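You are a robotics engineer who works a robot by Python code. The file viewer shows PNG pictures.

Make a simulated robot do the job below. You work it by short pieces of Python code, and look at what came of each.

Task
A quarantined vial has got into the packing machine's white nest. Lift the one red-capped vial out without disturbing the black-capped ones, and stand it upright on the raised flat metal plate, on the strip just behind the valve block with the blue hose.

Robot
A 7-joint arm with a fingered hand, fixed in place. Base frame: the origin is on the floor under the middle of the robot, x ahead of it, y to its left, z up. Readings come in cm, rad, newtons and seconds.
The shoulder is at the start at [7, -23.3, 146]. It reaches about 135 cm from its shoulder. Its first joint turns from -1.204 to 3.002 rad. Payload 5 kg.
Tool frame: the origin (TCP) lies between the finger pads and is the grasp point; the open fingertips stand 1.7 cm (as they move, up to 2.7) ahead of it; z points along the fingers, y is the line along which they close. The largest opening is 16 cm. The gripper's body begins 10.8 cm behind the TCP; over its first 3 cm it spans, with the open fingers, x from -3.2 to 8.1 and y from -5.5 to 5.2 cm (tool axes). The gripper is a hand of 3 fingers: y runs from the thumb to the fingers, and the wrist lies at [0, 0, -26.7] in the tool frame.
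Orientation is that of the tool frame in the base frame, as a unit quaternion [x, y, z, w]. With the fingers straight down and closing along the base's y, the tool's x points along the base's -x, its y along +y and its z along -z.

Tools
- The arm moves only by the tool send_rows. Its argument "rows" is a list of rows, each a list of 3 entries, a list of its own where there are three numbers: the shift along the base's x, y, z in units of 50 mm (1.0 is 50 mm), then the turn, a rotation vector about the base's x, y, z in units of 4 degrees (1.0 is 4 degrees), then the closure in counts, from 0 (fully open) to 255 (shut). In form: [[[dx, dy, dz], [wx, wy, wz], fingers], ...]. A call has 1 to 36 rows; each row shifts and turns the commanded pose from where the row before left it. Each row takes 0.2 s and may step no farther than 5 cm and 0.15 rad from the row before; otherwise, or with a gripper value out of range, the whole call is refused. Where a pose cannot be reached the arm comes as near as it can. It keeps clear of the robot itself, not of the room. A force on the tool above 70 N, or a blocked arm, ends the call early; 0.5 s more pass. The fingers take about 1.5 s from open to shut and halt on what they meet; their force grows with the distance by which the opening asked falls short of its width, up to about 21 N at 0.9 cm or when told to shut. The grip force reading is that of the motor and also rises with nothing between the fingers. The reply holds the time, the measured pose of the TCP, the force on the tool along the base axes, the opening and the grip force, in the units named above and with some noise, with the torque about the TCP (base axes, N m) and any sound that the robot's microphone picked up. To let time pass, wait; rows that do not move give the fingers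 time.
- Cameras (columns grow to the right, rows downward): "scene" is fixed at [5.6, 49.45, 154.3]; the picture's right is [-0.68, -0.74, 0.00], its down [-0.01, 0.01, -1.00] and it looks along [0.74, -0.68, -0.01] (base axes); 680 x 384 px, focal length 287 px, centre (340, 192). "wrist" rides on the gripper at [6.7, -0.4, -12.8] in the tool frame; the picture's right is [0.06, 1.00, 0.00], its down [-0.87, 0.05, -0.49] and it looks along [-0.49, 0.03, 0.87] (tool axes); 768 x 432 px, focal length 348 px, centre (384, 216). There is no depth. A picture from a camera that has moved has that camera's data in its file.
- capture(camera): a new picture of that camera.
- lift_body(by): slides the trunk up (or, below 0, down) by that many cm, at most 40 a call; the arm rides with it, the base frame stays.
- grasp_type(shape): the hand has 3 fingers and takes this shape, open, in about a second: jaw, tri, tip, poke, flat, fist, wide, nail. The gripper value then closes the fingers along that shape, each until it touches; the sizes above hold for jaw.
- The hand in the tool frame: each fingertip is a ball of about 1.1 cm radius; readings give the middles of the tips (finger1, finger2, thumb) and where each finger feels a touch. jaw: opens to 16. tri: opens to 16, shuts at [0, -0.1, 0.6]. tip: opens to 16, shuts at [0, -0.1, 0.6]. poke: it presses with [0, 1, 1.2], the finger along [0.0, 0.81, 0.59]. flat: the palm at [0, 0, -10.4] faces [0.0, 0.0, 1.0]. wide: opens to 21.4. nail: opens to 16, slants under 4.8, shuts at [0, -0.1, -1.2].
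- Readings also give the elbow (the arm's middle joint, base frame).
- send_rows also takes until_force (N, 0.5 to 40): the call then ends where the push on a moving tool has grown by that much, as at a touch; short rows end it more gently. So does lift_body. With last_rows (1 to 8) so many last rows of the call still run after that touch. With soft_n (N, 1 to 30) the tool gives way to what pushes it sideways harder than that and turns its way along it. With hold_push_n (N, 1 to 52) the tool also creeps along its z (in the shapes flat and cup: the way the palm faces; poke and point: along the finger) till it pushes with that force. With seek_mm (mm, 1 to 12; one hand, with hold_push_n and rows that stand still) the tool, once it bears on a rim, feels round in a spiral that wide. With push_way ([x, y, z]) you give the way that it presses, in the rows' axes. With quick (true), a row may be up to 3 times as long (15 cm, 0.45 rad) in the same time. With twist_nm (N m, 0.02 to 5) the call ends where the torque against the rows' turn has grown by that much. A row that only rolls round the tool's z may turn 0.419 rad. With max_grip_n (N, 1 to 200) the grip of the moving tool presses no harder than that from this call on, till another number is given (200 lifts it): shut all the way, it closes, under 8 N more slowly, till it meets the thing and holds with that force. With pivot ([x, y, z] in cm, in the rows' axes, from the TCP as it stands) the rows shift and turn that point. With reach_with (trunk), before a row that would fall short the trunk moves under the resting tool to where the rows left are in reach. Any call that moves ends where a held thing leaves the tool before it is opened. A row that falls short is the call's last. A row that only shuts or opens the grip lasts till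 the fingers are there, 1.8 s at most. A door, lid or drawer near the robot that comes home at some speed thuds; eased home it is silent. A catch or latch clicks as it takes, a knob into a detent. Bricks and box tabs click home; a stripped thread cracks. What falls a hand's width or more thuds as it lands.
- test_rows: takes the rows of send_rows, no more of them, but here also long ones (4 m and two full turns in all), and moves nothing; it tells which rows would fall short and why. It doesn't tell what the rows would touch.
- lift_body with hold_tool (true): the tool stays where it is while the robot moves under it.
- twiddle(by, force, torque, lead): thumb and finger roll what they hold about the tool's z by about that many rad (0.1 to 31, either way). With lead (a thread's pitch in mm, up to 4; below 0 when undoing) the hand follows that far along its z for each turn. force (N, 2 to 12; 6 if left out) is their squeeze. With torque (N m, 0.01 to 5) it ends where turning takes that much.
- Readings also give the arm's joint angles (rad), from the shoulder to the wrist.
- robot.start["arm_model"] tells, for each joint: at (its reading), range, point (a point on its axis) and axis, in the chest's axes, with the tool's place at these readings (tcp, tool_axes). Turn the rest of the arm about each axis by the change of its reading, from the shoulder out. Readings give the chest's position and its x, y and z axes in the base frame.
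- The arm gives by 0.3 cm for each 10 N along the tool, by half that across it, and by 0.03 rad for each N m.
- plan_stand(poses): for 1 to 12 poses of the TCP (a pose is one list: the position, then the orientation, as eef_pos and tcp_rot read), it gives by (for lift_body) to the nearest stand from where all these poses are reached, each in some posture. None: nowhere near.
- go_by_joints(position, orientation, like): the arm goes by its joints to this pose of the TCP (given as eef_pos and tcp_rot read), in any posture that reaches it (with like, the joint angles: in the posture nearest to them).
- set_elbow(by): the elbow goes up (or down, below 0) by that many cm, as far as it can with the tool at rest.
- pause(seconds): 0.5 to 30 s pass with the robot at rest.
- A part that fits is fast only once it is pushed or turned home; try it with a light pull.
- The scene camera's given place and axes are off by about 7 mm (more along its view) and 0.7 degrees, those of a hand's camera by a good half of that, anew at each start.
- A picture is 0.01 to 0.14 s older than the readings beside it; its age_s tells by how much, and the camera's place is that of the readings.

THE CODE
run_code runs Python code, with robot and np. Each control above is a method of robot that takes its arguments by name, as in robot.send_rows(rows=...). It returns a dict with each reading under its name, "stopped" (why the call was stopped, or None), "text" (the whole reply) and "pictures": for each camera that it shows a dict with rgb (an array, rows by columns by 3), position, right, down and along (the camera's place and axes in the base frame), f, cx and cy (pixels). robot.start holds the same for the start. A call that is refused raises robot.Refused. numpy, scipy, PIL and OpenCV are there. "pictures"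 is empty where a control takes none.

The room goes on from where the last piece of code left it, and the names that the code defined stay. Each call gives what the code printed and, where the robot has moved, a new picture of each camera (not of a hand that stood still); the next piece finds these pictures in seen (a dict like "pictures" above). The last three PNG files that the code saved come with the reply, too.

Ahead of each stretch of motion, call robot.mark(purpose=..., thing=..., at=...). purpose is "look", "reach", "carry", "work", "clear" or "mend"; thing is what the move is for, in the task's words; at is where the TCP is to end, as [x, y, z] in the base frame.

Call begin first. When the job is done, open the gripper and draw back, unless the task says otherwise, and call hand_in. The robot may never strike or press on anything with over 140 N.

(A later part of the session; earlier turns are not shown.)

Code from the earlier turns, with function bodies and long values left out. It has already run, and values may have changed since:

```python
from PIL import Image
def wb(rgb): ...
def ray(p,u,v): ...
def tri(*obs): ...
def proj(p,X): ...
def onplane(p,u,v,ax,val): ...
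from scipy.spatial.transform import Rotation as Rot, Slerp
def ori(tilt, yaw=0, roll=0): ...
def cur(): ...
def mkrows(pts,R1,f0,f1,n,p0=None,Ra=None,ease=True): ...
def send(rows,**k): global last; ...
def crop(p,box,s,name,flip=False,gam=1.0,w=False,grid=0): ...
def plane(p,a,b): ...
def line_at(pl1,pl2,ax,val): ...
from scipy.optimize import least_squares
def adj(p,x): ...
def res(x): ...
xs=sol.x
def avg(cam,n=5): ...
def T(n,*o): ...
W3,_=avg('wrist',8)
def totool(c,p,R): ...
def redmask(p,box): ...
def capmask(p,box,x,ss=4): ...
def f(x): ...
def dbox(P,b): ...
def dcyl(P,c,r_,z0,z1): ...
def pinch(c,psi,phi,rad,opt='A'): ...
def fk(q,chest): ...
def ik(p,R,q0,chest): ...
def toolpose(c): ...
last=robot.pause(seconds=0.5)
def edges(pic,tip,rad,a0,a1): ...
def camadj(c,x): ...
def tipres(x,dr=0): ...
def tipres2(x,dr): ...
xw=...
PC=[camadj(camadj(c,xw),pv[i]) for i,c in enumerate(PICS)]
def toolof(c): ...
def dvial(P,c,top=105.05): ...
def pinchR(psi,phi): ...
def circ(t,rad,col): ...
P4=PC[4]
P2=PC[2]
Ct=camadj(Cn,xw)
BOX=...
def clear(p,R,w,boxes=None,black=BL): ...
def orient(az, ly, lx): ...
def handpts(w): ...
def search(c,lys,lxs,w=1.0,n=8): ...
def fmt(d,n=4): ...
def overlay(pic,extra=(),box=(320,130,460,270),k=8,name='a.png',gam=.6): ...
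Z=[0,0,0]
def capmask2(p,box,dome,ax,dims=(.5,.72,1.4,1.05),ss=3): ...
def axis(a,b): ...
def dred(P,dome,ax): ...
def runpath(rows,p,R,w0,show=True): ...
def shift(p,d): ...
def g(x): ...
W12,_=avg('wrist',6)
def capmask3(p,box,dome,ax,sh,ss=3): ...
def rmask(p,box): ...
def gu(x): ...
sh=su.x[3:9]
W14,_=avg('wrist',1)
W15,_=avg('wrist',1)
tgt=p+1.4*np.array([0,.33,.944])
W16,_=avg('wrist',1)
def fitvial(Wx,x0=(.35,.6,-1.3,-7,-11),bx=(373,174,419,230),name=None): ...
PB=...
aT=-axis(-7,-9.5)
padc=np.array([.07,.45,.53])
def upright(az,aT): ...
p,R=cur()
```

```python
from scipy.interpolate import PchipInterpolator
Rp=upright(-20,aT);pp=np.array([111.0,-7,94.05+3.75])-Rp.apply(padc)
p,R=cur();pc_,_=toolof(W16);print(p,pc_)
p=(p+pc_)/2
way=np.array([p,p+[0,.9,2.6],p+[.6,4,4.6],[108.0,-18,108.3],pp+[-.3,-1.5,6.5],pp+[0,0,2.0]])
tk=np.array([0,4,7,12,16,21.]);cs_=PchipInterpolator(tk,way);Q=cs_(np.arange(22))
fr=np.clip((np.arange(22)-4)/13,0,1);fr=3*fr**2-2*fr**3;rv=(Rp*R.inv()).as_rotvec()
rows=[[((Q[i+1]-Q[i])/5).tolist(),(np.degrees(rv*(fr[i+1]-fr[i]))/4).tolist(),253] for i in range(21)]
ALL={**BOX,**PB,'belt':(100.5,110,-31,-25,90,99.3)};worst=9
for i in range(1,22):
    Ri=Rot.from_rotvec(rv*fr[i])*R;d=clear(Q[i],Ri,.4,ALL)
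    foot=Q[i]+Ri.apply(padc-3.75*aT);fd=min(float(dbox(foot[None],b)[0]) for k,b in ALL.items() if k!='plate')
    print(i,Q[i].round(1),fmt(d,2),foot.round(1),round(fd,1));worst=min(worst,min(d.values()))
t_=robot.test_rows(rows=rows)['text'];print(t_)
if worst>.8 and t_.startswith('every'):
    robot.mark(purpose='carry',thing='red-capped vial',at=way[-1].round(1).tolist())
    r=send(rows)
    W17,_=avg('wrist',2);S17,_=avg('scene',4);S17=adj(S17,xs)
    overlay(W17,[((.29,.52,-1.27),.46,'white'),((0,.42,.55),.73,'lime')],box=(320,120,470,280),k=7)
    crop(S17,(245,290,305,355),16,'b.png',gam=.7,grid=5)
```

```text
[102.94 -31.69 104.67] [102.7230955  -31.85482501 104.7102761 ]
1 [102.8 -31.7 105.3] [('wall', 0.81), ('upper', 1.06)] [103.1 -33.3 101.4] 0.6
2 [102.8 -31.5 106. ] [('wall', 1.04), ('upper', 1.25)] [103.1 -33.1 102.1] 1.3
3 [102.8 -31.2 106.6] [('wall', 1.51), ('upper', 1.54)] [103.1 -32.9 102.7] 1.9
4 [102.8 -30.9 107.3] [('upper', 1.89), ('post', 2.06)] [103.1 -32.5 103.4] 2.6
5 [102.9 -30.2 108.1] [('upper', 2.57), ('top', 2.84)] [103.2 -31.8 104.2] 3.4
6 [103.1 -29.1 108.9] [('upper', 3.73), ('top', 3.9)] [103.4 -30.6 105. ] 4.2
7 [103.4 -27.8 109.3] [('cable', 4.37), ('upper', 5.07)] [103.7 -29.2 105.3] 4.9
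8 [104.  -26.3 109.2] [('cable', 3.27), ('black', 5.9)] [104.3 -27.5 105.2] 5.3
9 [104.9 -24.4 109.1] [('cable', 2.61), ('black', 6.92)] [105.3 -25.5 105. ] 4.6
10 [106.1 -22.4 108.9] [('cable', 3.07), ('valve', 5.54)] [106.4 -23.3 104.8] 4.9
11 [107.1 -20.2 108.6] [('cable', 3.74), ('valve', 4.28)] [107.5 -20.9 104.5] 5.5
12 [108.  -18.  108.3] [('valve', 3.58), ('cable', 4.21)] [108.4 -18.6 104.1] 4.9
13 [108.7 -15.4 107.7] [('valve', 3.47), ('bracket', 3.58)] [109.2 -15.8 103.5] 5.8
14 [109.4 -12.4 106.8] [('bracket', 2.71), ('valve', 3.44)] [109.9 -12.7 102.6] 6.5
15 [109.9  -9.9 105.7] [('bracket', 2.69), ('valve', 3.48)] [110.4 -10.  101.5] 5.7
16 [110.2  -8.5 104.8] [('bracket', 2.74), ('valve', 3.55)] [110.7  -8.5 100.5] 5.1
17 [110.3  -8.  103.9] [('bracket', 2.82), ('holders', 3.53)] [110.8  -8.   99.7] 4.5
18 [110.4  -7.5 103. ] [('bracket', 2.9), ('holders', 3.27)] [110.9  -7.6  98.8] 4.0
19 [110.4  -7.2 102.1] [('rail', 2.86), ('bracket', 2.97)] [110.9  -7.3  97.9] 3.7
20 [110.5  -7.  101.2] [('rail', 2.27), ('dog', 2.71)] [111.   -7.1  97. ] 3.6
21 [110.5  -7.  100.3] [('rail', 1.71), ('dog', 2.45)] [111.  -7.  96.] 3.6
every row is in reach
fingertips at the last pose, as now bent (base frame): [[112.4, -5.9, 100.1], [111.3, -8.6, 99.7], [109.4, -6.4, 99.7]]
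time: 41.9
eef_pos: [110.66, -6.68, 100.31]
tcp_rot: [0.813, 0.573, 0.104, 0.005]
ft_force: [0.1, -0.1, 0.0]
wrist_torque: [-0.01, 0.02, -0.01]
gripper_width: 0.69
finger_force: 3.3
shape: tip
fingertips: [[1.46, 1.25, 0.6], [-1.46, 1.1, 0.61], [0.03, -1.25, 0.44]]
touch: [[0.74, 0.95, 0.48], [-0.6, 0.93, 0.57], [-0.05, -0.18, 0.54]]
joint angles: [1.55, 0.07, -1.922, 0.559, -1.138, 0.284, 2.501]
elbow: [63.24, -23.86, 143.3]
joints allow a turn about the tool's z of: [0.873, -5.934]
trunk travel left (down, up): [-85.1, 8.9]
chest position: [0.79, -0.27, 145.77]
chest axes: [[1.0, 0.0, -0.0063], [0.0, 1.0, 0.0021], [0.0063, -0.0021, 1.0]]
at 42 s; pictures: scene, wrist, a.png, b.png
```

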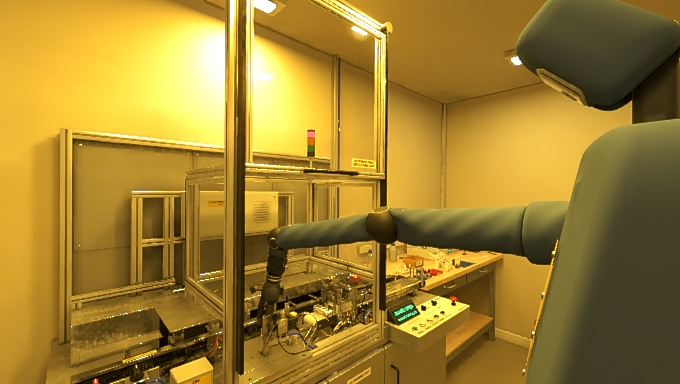

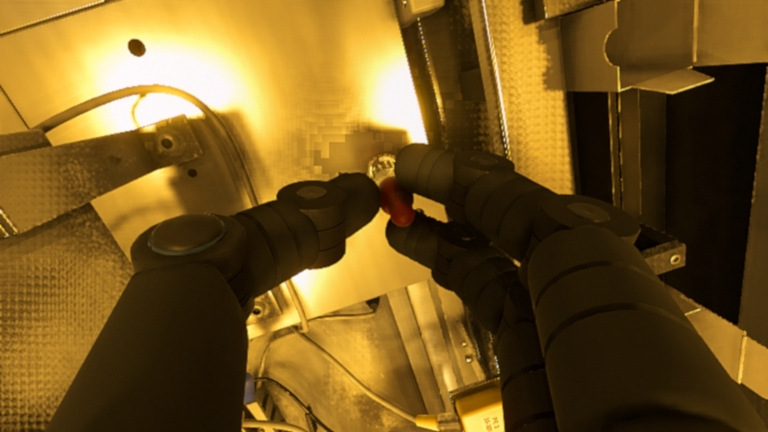

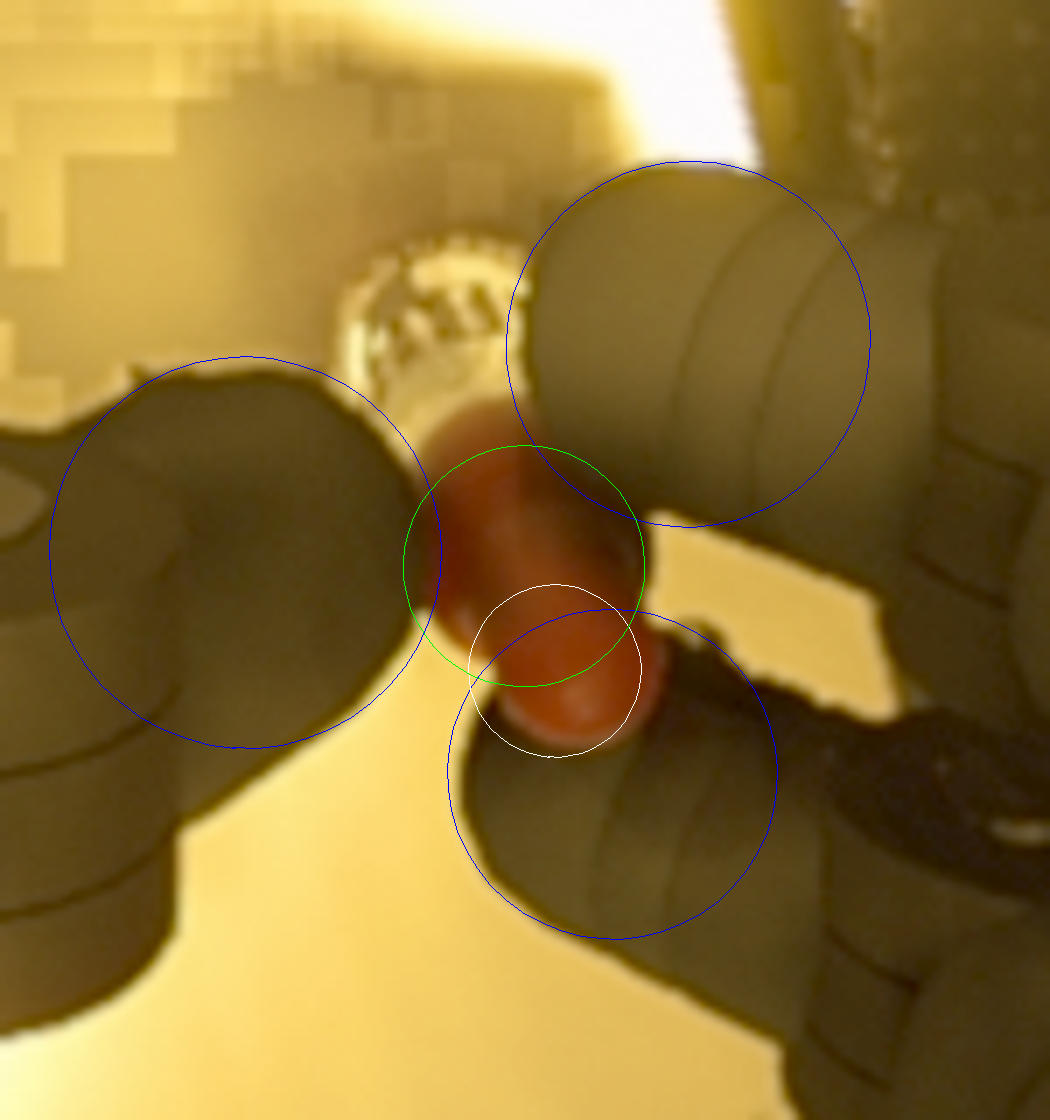

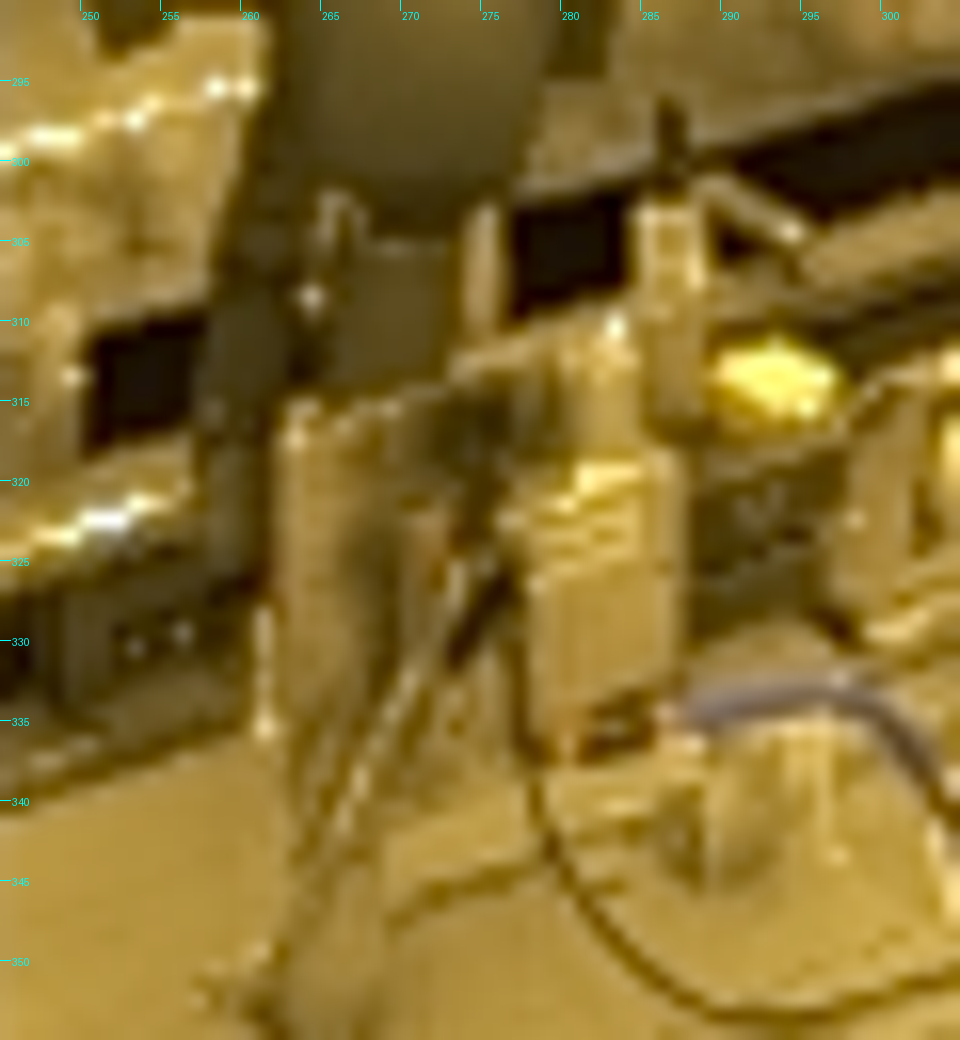

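```python
P17=camadj(W17,xw);pt,Rt=toolof(W17);print(pt)
for n,uv in dict(far1=(400,30),far2=(427,143),corner=(431,278),cable1=(212,115),cable2=(255,200),cable3=(300,310),hole=(136,47),hole2=(192,173),foot=(200,140),edge=(306,321)).items():print(n,onplane(P17,*uv,2,94.05))
print('nadir',proj(P17,P17['position']+[0,0,-100]))
o,d1=ray(Ct,402.3,213.8);dT=o+d1*(-1.3-o[2])/d1[2]
for uv in((384,169),(383,168),(385,170)):
    o,d2=ray(Ct,*uv);b=(o-dT)@d2;t=-b+np.sqrt(b*b-((o-dT)@(o-dT)-5.55**2));fT=o+t*d2;a=(dT-fT)/5.55
    print(dT.round(2),fT.round(2),a.round(3),'base axis',Rt.apply(a).round(3),'foot',(pt+Rt.apply(fT)).round(2),'r px',round(.85*348.3/t,1))
crop(W17,(355,140,425,235),12,'a.png',gam=.9,grid=5)
crop(W17,(0,0,768,432),2,'b.png',gam=.8,grid=50)
```

```text
[110.61478475  -6.74470017 100.29738503]
far1 [114.27  -0.17  94.05]
far2 [114.22  -6.13  94.05]
corner [112.33 -14.8   94.05]
cable1 [103.74  -1.3   94.05]
cable2 [103.92  -6.2   94.05]
cable3 [103.58 -13.96  94.05]
hole [101.84   2.53  94.05]
hole2 [101.45  -3.75  94.05]
foot [102.62  -2.28  94.05]
edge [103.64 -14.89  94.05]
nadir [334.04197701  89.34201957]
[ 0.4   0.62 -1.3 ] [-0.01 -0.06  4.19] [ 0.074  0.122 -0.99 ] base axis [-0.035 -0.082  0.996] foot [111.29  -6.27  96.19] r px 16.4
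[ 0.4   0.62 -1.3 ] [ 0.04 -0.11  4.19] [ 0.065  0.132 -0.989] base axis [-0.029 -0.094  0.995] foot [111.26  -6.2   96.19] r px 16.4
[ 0.4   0.62 -1.3 ] [-0.06 -0.    4.2 ] [ 0.083  0.112 -0.99 ] base axis [-0.042 -0.07   0.997] foot [111.33  -6.34  96.18] r px 16.3
at 42 s; pictures: a.png, b.png
```

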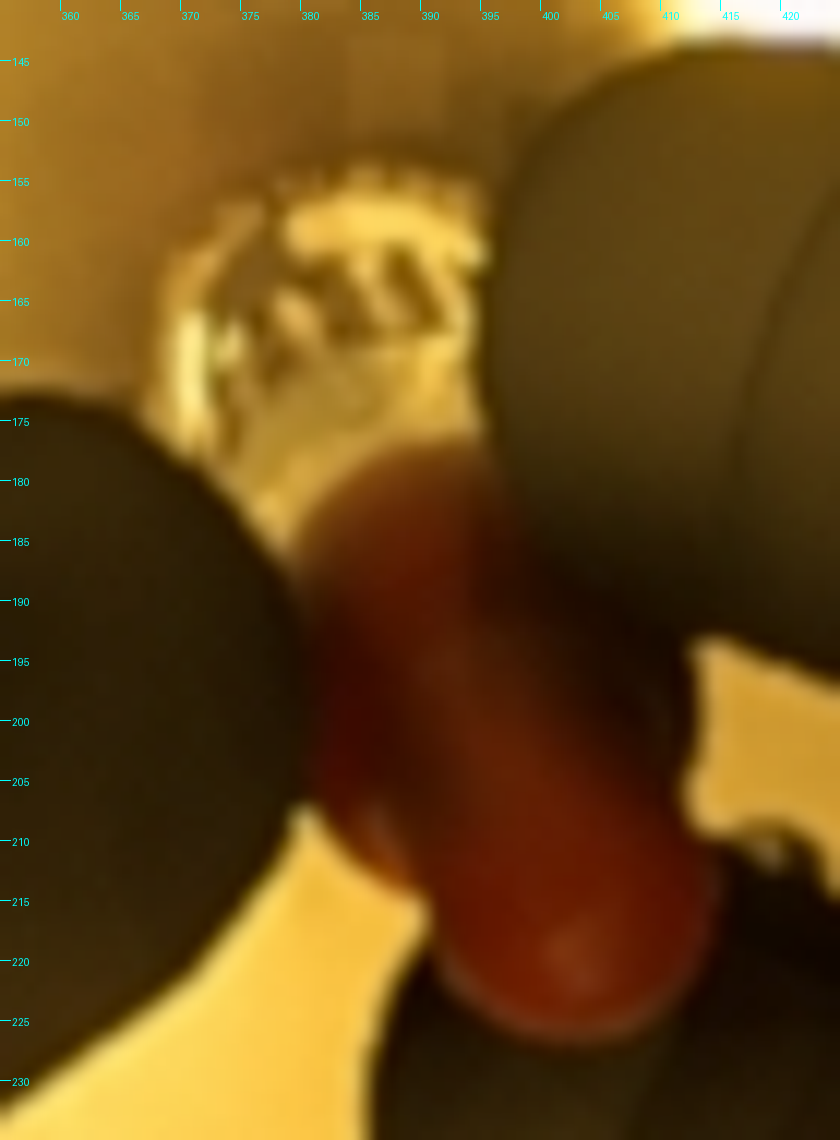

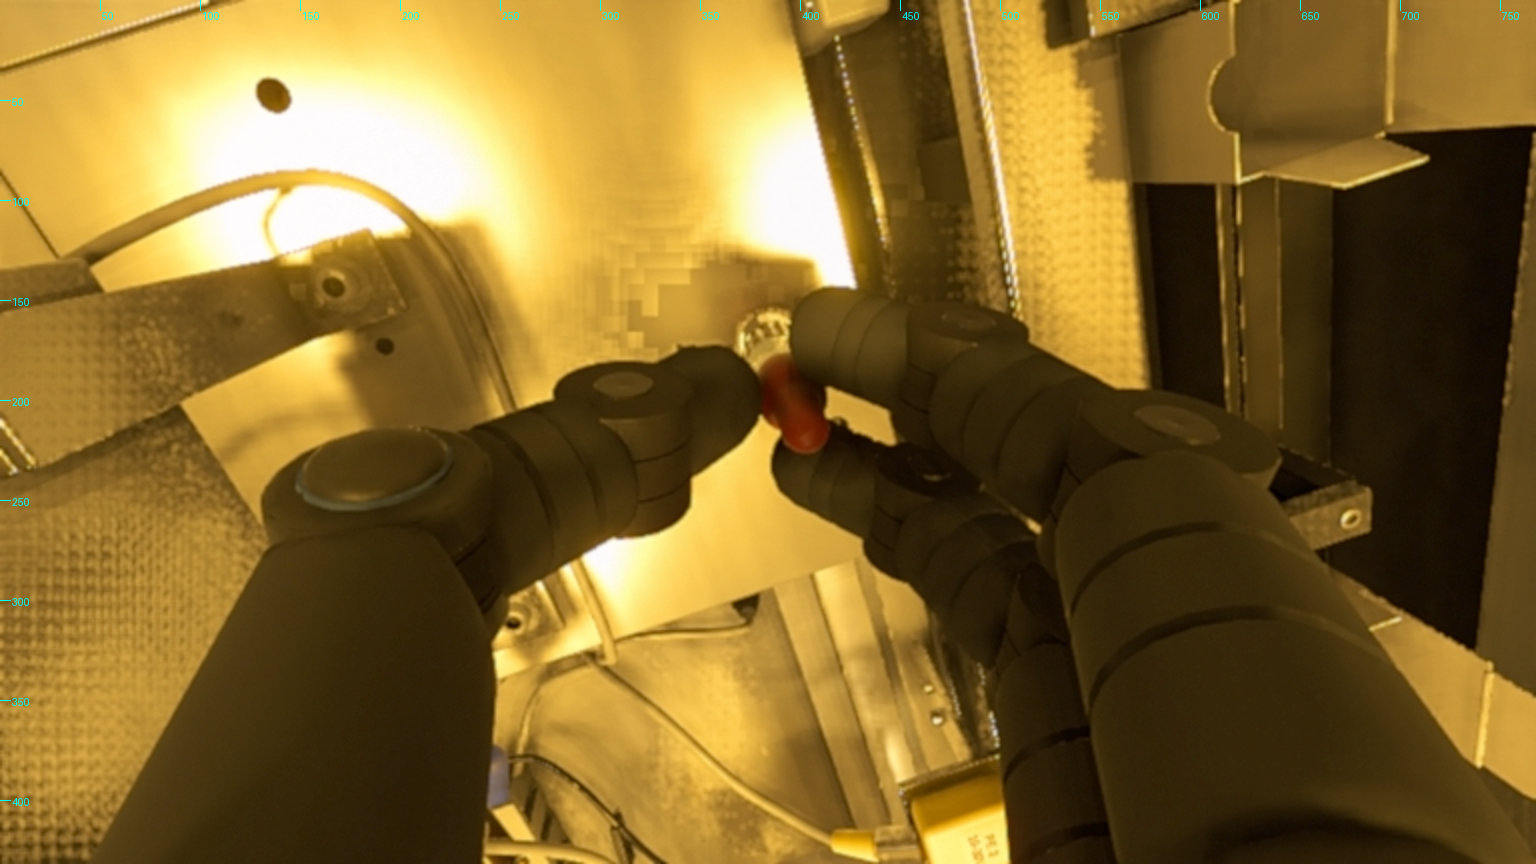

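```python
aT=-axis(-7,-6.3);Rp=upright(-20,aT);padc=np.array([.1,.42,.53])
pp=np.array([109.4,-6.8,94.05+3.72])-Rp.apply(padc)
print(pp,fmt(clear(pp,Rp,.4,PB,None),3),fmt(clear(pp,Rp,2.2,PB,None),3),fmt(clear(pp+[0,0,6],Rp,2.2,PB,None),3))
rows=mkrows([pp+[.3,0,1.2],pp+[0,0,.6]],Rp,253,253,6,p0=pt,Ra=Rt)+[[[0,0,-.13/5],Z,253]]*9
t_=robot.test_rows(rows=rows)['text'];print(t_)
if t_.startswith('every'):
    robot.mark(purpose='carry',thing='red-capped vial',at=pp.round(1).tolist())
    r=send(rows,until_force=1.5)
    W18,_=avg('wrist',2);pt,Rt=toolof(W18);print(pt)
    overlay(W18,[((.29,.52,-1.27),.46,'white'),((0,.42,.55),.73,'lime')],box=(320,120,470,280),k=7)
```

```text
[108.89574581  -6.78071579  98.23114621] [('bracket', 1.11), ('valve', 1.89), ('plate', 2.3)] [('bracket', 1.08), ('valve', 1.88), ('rail', 1.89)] [('bracket', 1.08), ('valve', 1.88), ('holders', 4.33)]
every row is in reach
fingertips at the last pose, as now bent (base frame): [[110.7, -5.9, 97.4], [109.6, -8.7, 97.0], [107.7, -6.4, 97.1]]
time: 44.0
eef_pos: [109.13, -6.84, 98.96]
tcp_rot: [0.817, 0.571, 0.08, 0.015]
ft_force: [-0.3, -0.7, 0.7]
wrist_torque: [0.02, 0.02, -0.02]
gripper_width: 0.69
finger_force: 3.9
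shape: tip
fingertips: [[1.46, 1.25, 0.6], [-1.46, 1.1, 0.61], [0.03, -1.25, 0.44]]
touch: [[0.68, 0.95, 0.6], [-0.63, 0.92, 0.6], [0.03, -0.24, 0.56]]
joint angles: [1.557, 0.068, -1.967, 0.607, -1.154, 0.281, 2.55]
elbow: [62.9, -23.6, 143.35]
joints allow a turn about the tool's z of: [0.873, -5.934]
trunk travel left (down, up): [-84.8, 9.2]
chest position: [0.8, -0.26, 145.73]
chest axes: [[1.0, 0.0, -0.0064], [0.0, 1.0, 0.002], [0.0064, -0.002, 1.0]]
stopped in row 8: the force on the tool changed by as much as was asked; the commanded pose now lies on the row's line, as far along as the tool got
[108.85009531  -6.9297916   98.91344084]
at 44 s; pictures: scene, wrist, a.png
```

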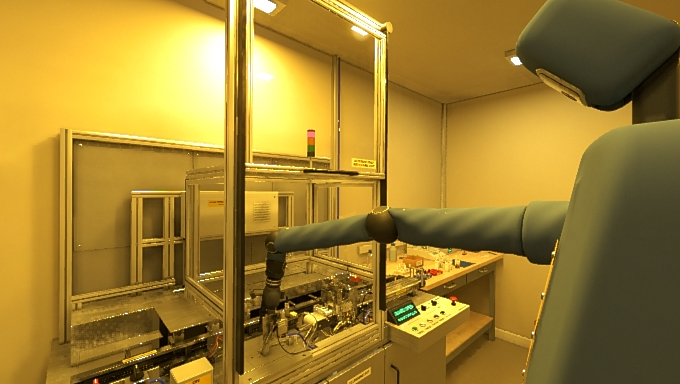

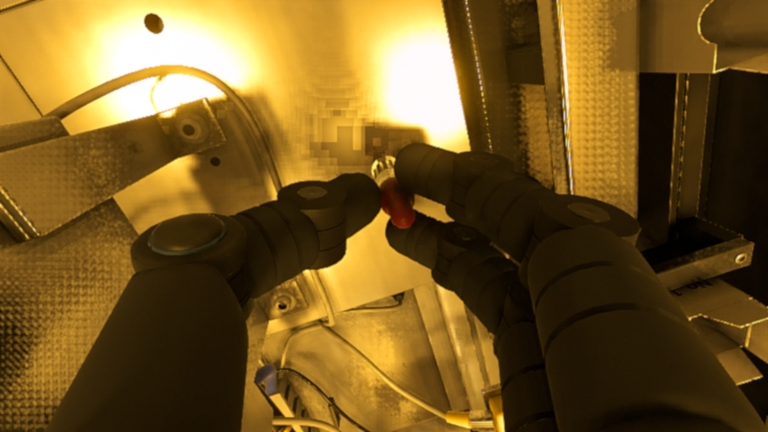

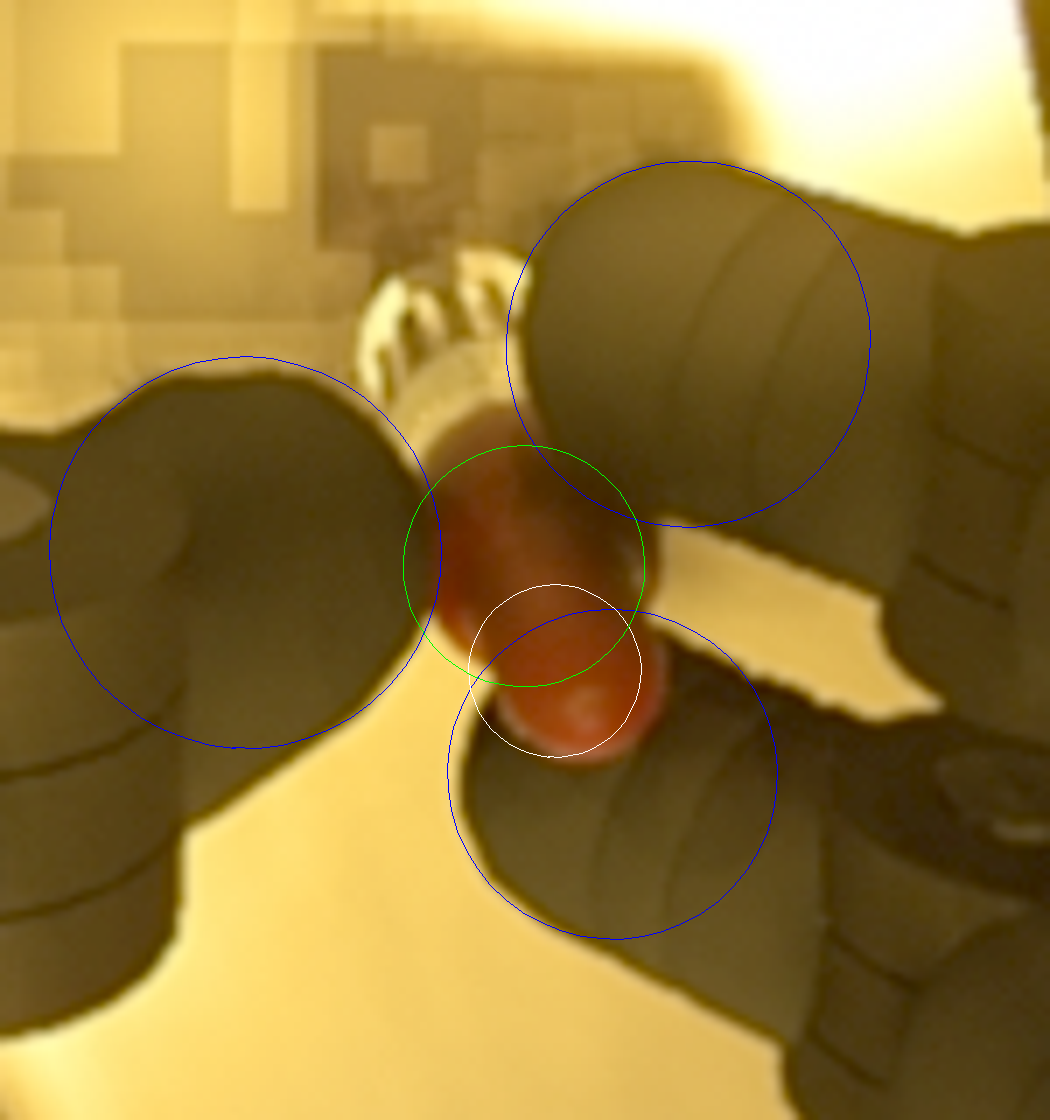

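```python
P18=camadj(W18,xw)
print(tri((P17,136.3,47),(P18,153.3,23),(PC[0],307,307),(PC[1],445,162.5)))
o,d1=ray(Ct,402.8,216.6)
for zd in(-1.3,-1.55):
  dT=o+d1*(zd-o[2])/d1[2];dB=pt+Rt.apply(dT)
  for uv in((386,170.5),(385.5,169.5)):
    for zp in (94.1,94.4):
        fB=onplane(P18,*uv,2,zp+.1);a=dB-fB;print(zd,uv,zp,dB.round(2),fB,'len',np.linalg.norm(a).round(2),'tilt',np.degrees(a[:2]/a[2]).round(1))
crop(W18,(355,140,425,235),12,'a.png',gam=.9,grid=5)
last=robot.pause(seconds=0.5);print(last['text'])
```

```text
(array([101.91,   2.45,  94.22]), [0.04, 0.04, 0.06, 0.07])
-1.3 (386, 170.5) 94.1 [109.36  -6.97 100.31] [109.52  -6.93  94.2 ] len 6.11 tilt [-1.5 -0.4]
-1.3 (386, 170.5) 94.4 [109.36  -6.97 100.31] [109.51  -6.83  94.5 ] len 5.81 tilt [-1.5 -1.4]
-1.3 (385.5, 169.5) 94.1 [109.36  -6.97 100.31] [109.51  -6.86  94.2 ] len 6.11 tilt [-1.4 -1.1]
-1.3 (385.5, 169.5) 94.4 [109.36  -6.97 100.31] [109.5   -6.77  94.5 ] len 5.81 tilt [-1.4 -2. ]
-1.55 (386, 170.5) 94.1 [109.34  -6.85 100.56] [109.52  -6.93  94.2 ] len 6.37 tilt [-1.6  0.7]
-1.55 (386, 170.5) 94.4 [109.34  -6.85 100.56] [109.51  -6.83  94.5 ] len 6.07 tilt [-1.6 -0.2]
-1.55 (385.5, 169.5) 94.1 [109.34  -6.85 100.56] [109.51  -6.86  94.2 ] len 6.37 tilt [-1.5  0.1]
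-1.55 (385.5, 169.5) 94.4 [109.34  -6.85 100.56] [109.5   -6.77  94.5 ] len 6.07 tilt [-1.5 -0.8]
time: 44.5
eef_pos: [109.13, -6.84, 99.01]
tcp_rot: [0.817, 0.571, 0.08, 0.015]
ft_force: [0.5, -0.5, -0.2]
mean force: [-0.22, 0.18, -0.02]
wrist_torque: [0.01, -0.02, -0.02]
gripper_width: 0.69
finger_force: 3.3
shape: tip
fingertips: [[1.46, 1.25, 0.6], [-1.46, 1.1, 0.61], [0.03, -1.25, 0.44]]
touch: [[0.71, 0.91, 0.45], [-0.6, 0.88, 0.61], [-0.05, -0.25, 0.49]]
joint angles: [1.557, 0.07, -1.967, 0.607, -1.154, 0.279, 2.552]
elbow: [62.99, -23.57, 143.47]
trunk travel left (down, up): [-84.8, 9.2]
chest position: [0.78, -0.26, 145.74]
chest axes: [[1.0, 0.0, -0.0062], [0.0, 1.0, 0.0021], [0.0062, -0.0021, 1.0]]
at 45 s; pictures: scene, wrist, a.png
```

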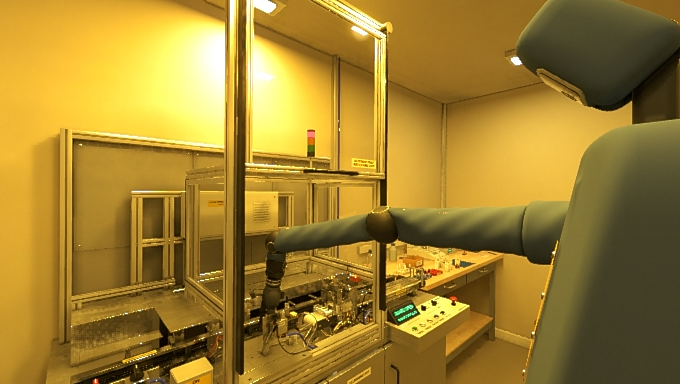

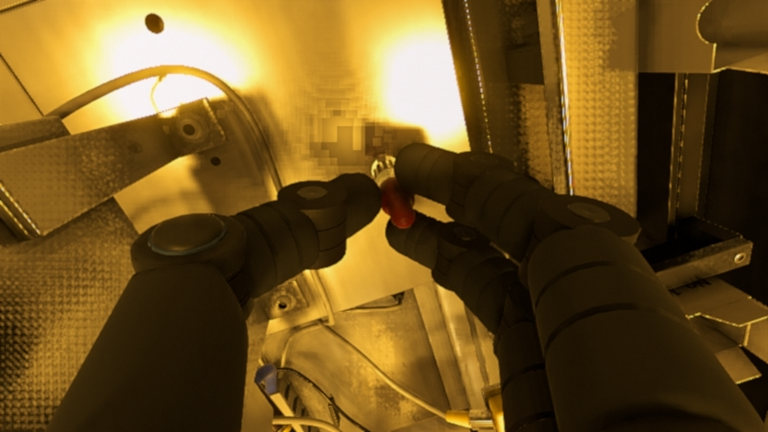

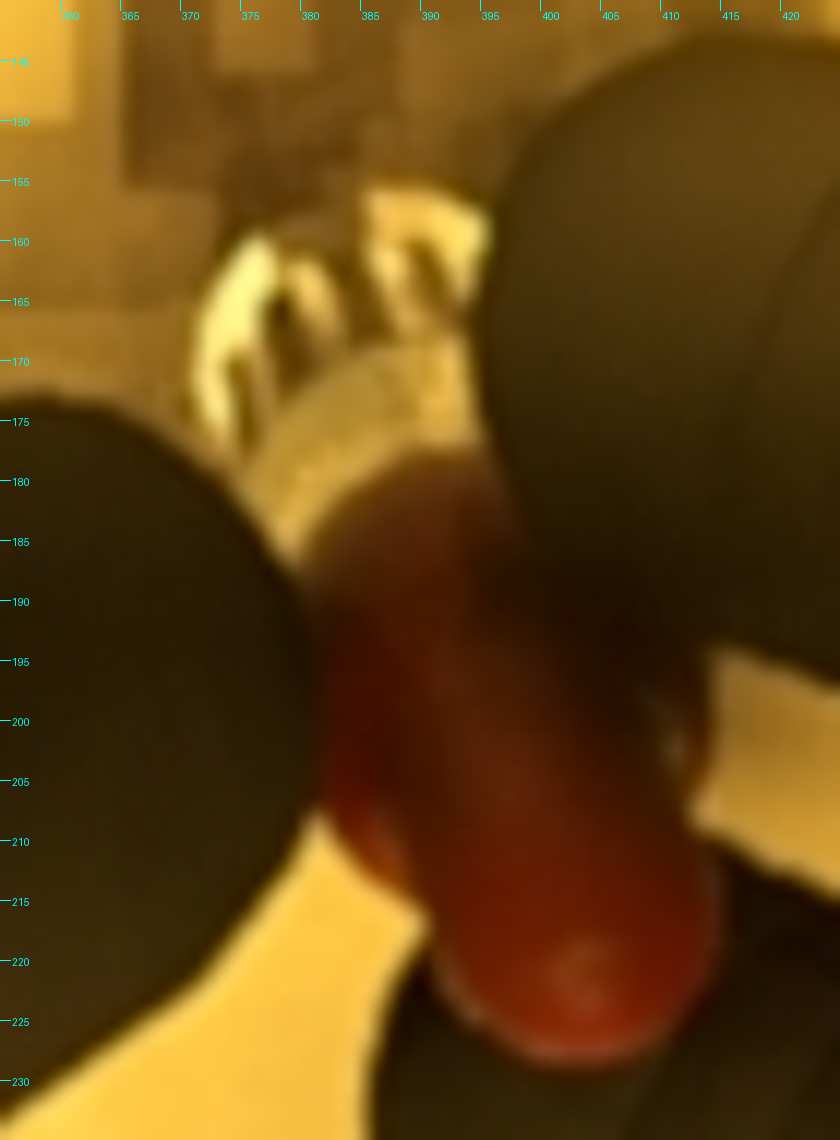

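```python
robot.mark(purpose='clear',thing='red-capped vial',at=pt.round(1).tolist())
r=send([[[0,0,-.05/5],Z,243],[Z,Z,232],[Z,Z,220]])
W19,_=avg('wrist',3);pt,Rt=toolof(W19)
overlay(W19,box=(320,120,470,280),k=7)
```

```text
time: 46.5
eef_pos: [108.81, -6.76, 98.79]
tcp_rot: [0.817, 0.571, 0.08, 0.015]
ft_force: [1.3, -0.1, -0.3]
mean force: [0.01, -0.27, -0.05]
wrist_torque: [-0.02, -0.03, -0.03]
gripper_width: 2.05
finger_force: 0.1
shape: tip
fingertips: [[1.47, 2.08, 0.59], [-1.5, 2.12, 0.73], [0.02, -2.37, 0.5]]
joint angles: [1.557, 0.077, -1.962, 0.623, -1.152, 0.272, 2.557]
elbow: [63.14, -24.08, 143.4]
joints allow a turn about the tool's z of: [0.698, -5.934]
trunk travel left (down, up): [-84.8, 9.2]
chest position: [0.78, -0.26, 145.74]
chest axes: [[1.0, 0.0, -0.0063], [0.0, 1.0, 0.002], [0.0063, -0.002, 1.0]]
at 46 s; pictures: scene, wrist, a.png
```

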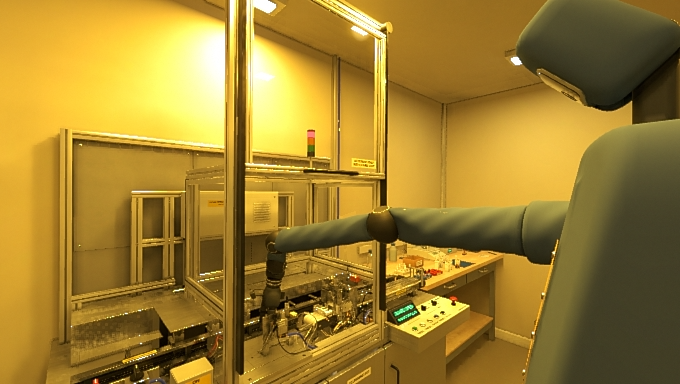

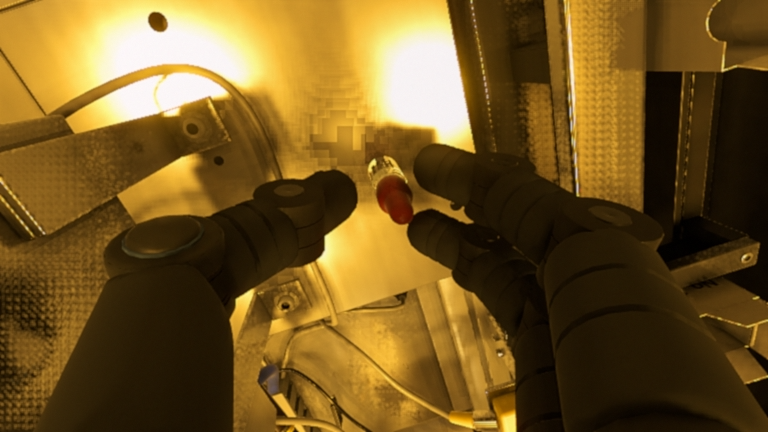

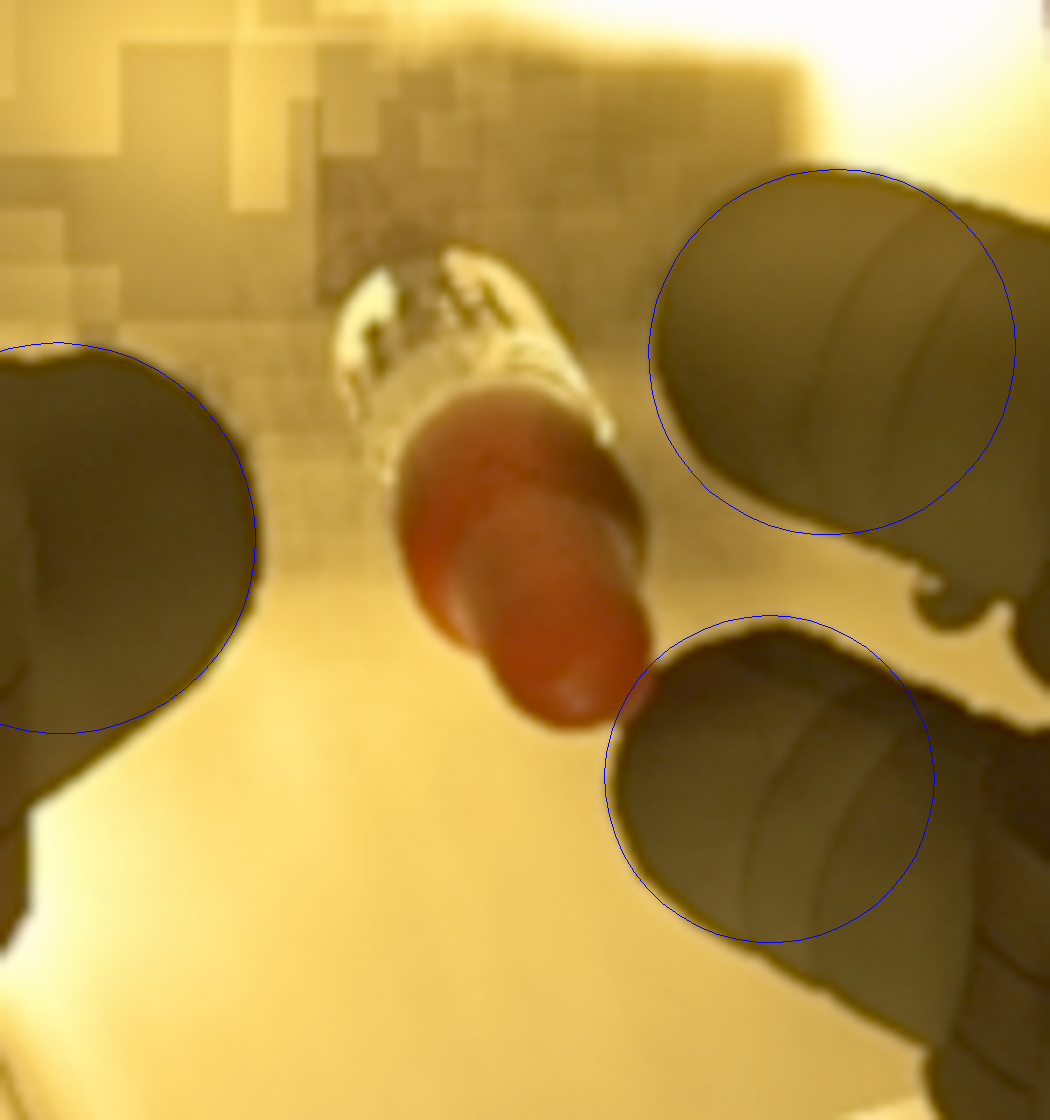

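```python
def checkpath(rows,p,R,boxes):
    worst=9
    for r_ in rows:
        p=p+np.array(r_[0])*5;R=Rot.from_rotvec(np.radians(np.array(r_[1])*4))*R;w=round(16*(1-r_[2]/255),2)
        P,Rr=handpts(w);d=clear(p,R,w,boxes);dv_=(dvial(R.apply(P)+p,(109.35,-6.85),100.9)-Rr).min()
        wr=p-36*R.as_matrix()[:,2];print(p.round(1),w,fmt(d,2),'vial',round(dv_,2),'wrist',wr.round(0));worst=min(worst,min(d.values()))
    return worst
way=np.array([pt,pt+[.1,0,3.2],pt+[.3,-.2,8.5],[108.3,-8.5,113]])
cs_=PchipInterpolator([0,4,7,11.],way);Q=cs_(np.arange(12))
Re=orient(-20,-3,22);fr=np.clip((np.arange(12)-6)/5,0,1);fr=3*fr**2-2*fr**3;rv=(Re*Rt.inv()).as_rotvec()
rows=[[((Q[i+1]-Q[i])/5).tolist(),(np.degrees(rv*(fr[i+1]-fr[i]))/4).tolist(),220] for i in range(11)]
wst=checkpath(rows,pt,Rt,ALL);t_=robot.test_rows(rows=rows)['text'];print(t_)
if wst>.7 and t_.startswith('every'):
    robot.mark(purpose='clear',thing='red-capped vial',at=way[-1].round(1).tolist())
    r=send(rows)
    W20,_=avg('wrist',4);P20=camadj(W20,xw);pt,Rt=toolof(W20)
    c_=proj(P20,(109.35,-6.85,97.5));print(c_,proj(P20,(109.35,-6.85,100.2)),proj(P20,(109.35,-6.85,94.3)))
    crop(W20,(int(c_[0])-60,max(0,int(c_[1])-60),int(c_[0])+60,int(c_[1])+60),9,'a.png',gam=.8,grid=10)
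```

```text
[108.6  -6.9  99.4] 2.2 [('bracket', 0.82), ('valve', 1.62)] vial 0.21 wrist [103.  -9. 135.]
[108.6  -6.9 100.2] 2.2 [('bracket', 0.84), ('valve', 1.64)] vial 0.47 wrist [103.  -9. 136.]
[108.7  -6.9 101.1] 2.2 [('bracket', 0.87), ('valve', 1.67)] vial 0.58 wrist [103.  -9. 137.]
[108.7  -6.9 102.2] 2.2 [('bracket', 0.91), ('valve', 1.71)] vial 1.12 wrist [103.  -9. 138.]
[108.8  -6.9 103.7] 2.2 [('bracket', 0.98), ('valve', 1.78)] vial 2.11 wrist [103.  -9. 139.]
[108.9  -7.  105.7] 2.2 [('bracket', 1.39), ('valve', 2.16)] vial 3.59 wrist [104.  -9. 141.]
[108.9  -7.1 107.5] 2.2 [('bracket', 2.34), ('valve', 3.02)] vial 5.14 wrist [103.  -9. 143.]
[108.9  -7.3 109. ] 2.2 [('bracket', 2.95), ('valve', 3.6)] vial 6.43 wrist [101. -10. 144.]
[108.7  -7.6 110.5] 2.2 [('bracket', 3.49), ('valve', 4.1)] vial 7.67 wrist [ 98. -10. 145.]
[108.5  -8.  111.8] 2.2 [('bracket', 4.08), ('valve', 4.66)] vial 8.88 wrist [ 96. -10. 145.]
[108.3  -8.5 113. ] 2.2 [('bracket', 4.76), ('valve', 5.33)] vial 10.08 wrist [ 95. -10. 146.]
every row is in reach
fingertips at the last pose, as now bent (base frame): [[111.1, -7.8, 113.3], [110.3, -10.6, 112.8], [106.8, -7.7, 111.7]]
time: 49.8
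eef_pos: [108.48, -8.41, 112.95]
tcp_rot: [0.803, 0.565, 0.169, 0.088]
ft_force: [0.3, -0.8, -1.1]
wrist_torque: [0.0, 0.01, -0.01]
gripper_width: 2.06
finger_force: 0.1
shape: tip
fingertips: [[1.47, 2.08, 0.59], [-1.5, 2.12, 0.73], [0.02, -2.37, 0.5]]
joint angles: [1.71, 0.298, -1.854, 1.096, -1.114, -0.023, 2.74]
elbow: [61.46, -36.33, 152.68]
joints allow a turn about the tool's z of: [0.349, -6.109]
trunk travel left (down, up): [-84.8, 9.2]
chest position: [0.91, -0.42, 145.94]
chest axes: [[1.0, -0.0001, -0.006], [0.0001, 1.0, 0.0027], [0.006, -0.0027, 1.0]]
[321.93403291 127.6028175 ] [328.88721102 131.151867  ] [315.11831562 124.12393092]
at 50 s; pictures: scene, wrist, a.png
```

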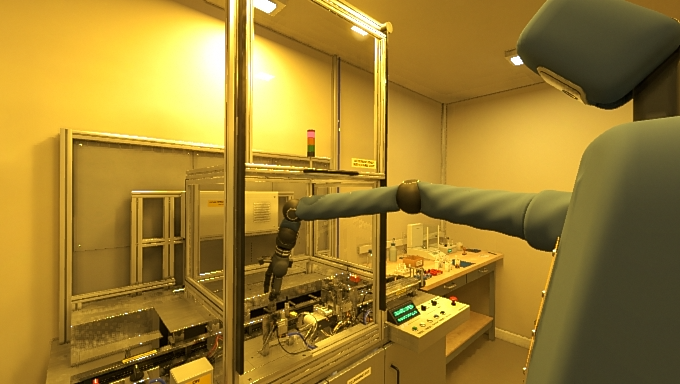

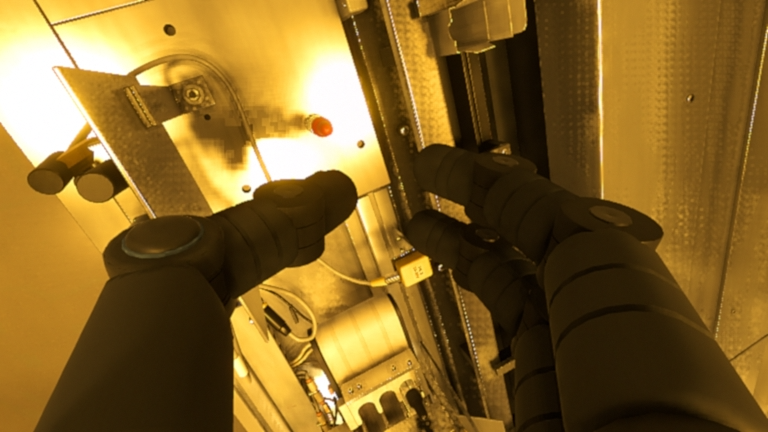

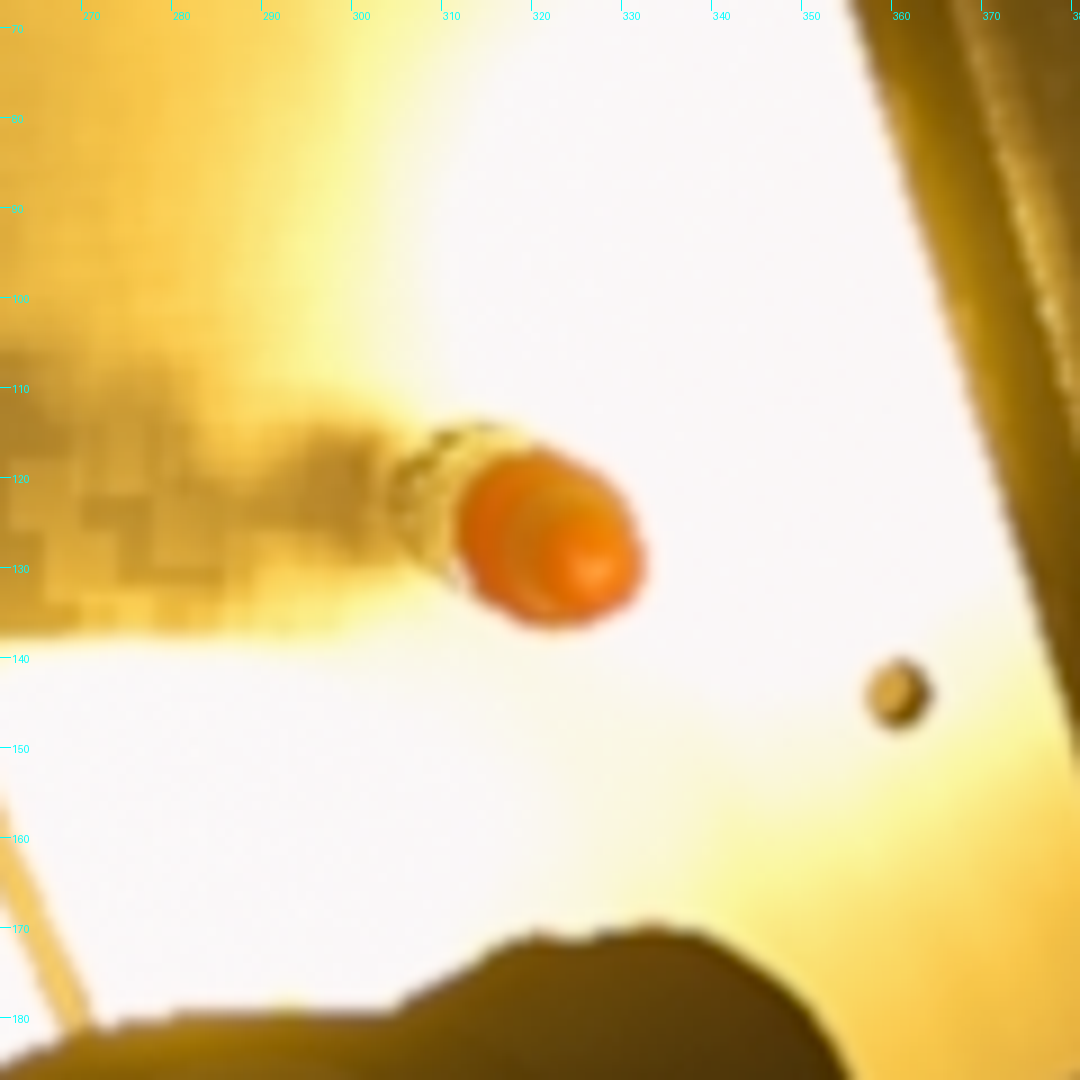

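```python
print('dome',tri((camadj(W19,xw),400.8,212.3),(P20,326.3,129.3)),'foot',onplane(P20,313.5,123.3,2,94.3))
Re=orient(70,0,25)
rows=mkrows([(101,-10,116.5),(80,-13,120)],Re,220,220,14,p0=pt,Ra=Rt)
for i,r_ in enumerate(rows):r_[2]=int(round(220*(1-np.clip((i-4)/7,0,1))))
wst=checkpath(rows,pt,Rt,{**ALL,'sill':(84,92,-50,12,80,97)});t_=robot.test_rows(rows=rows)['text'];print(t_)
if wst>2.5 and t_.startswith('every'):
    robot.mark(purpose='clear',thing='red-capped vial',at=[80,-13,120])
    r=send(rows,max_grip_n=200)
    W21,_=avg('wrist',4);P21=camadj(W21,xw);S21,_=avg('scene',6)
    print('black nest',proj(P21,(107.77,-33.2,104.8)),'rail vial',proj(P21,(116.8,-21.2,106.2)))
    crop(W21,(180,90,580,330),3.5,'a.png',gam=.8,grid=20,flip=True)
    crop(S21,(230,250,400,370),8,'b.png',gam=.8,grid=10)
```

```text
dome (array([109.09,  -6.55, 100.9 ]), [0.03, 0.03]) foot [109.24  -6.74  94.3 ]
[107.6  -8.6 113.3] 2.2 [('bracket', 4.56), ('valve', 5.12)] vial 10.61 wrist [ 94. -10. 147.]
[106.3  -8.9 114.1] 2.2 [('bracket', 4.28), ('valve', 4.86)] vial 11.82 wrist [ 93. -10. 147.]
[104.6  -9.3 115.1] 2.2 [('bracket', 4.02), ('valve', 4.51)] vial 13.44 wrist [ 91. -11. 148.]
[102.5  -9.7 116. ] 2.2 [('bracket', 4.4), ('valve', 4.59)] vial 15.1 wrist [ 89. -11. 149.]
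[100.1 -10.2 116.7] 2.2 [('bracket', 5.17), ('valve', 5.22)] vial 16.59 wrist [ 86. -11. 150.]
[ 97.6 -10.6 117.4] 4.14 [('valve', 5.64), ('bracket', 6.63)] vial 18.26 wrist [ 84. -11. 151.]
[ 94.9 -11.  118.1] 6.15 [('valve', 7.18), ('bracket', 8.69)] vial 20.07 wrist [ 81. -12. 151.]
[ 92.2 -11.5 118.7] 8.09 [('valve', 9.47), ('bracket', 9.91)] vial 21.87 wrist [ 78. -12. 152.]
[ 89.6 -11.8 119.2] 10.1 [('valve', 10.42), ('bracket', 11.42)] vial 23.59 wrist [ 75. -12. 152.]
[ 87.  -12.2 119.5] 12.05 [('valve', 11.67), ('bracket', 12.82)] vial 25.35 wrist [ 72. -12. 152.]
[ 84.7 -12.5 119.8] 14.05 [('valve', 12.87), ('bracket', 14.28)] vial 27.07 wrist [ 70. -13. 153.]
[ 82.7 -12.7 119.9] 16.0 [('valve', 13.99), ('side', 14.04)] vial 28.68 wrist [ 68. -13. 153.]
[ 81.1 -12.9 120. ] 16.0 [('side', 14.34), ('valve', 15.11)] vial 30.14 wrist [ 66. -13. 153.]
[ 80. -13. 120.] 16.0 [('side', 14.76), ('valve', 15.96)] vial 31.15 wrist [ 65. -13. 153.]
every row is in reach
fingertips at the last pose, as now bent (base frame): [[79.7, -10.6, 119.3], [82.3, -11.5, 120.4], [79.6, -15.3, 119.3]]
time: 53.0
eef_pos: [80.02, -13.05, 120.21]
tcp_rot: [0.171, 0.961, 0.041, 0.213]
ft_force: [0.2, -0.3, -0.6]
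wrist_torque: [0.01, 0.02, 0.01]
gripper_width: 15.79
finger_force: 0.0
shape: tip
fingertips: [[1.48, 9.11, 0.59], [-1.59, 8.99, 0.62], [0.04, -9.04, 0.55]]
joint angles: [2.063, 0.567, -2.061, 2.021, -1.131, -0.155, 1.761]
elbow: [51.08, -50.84, 167.53]
joints allow a turn about the tool's z of: [1.222, -4.887]
trunk travel left (down, up): [-84.8, 9.2]
chest position: [0.63, -0.46, 145.72]
chest axes: [[1.0, 0.0, -0.0044], [0.0, 1.0, 0.0033], [0.0044, -0.0033, 1.0]]
black nest [284.20294032 271.73792979] rail vial [385.07495343 287.71445135]
at 53 s; pictures: scene, wrist, a.png, b.png
```

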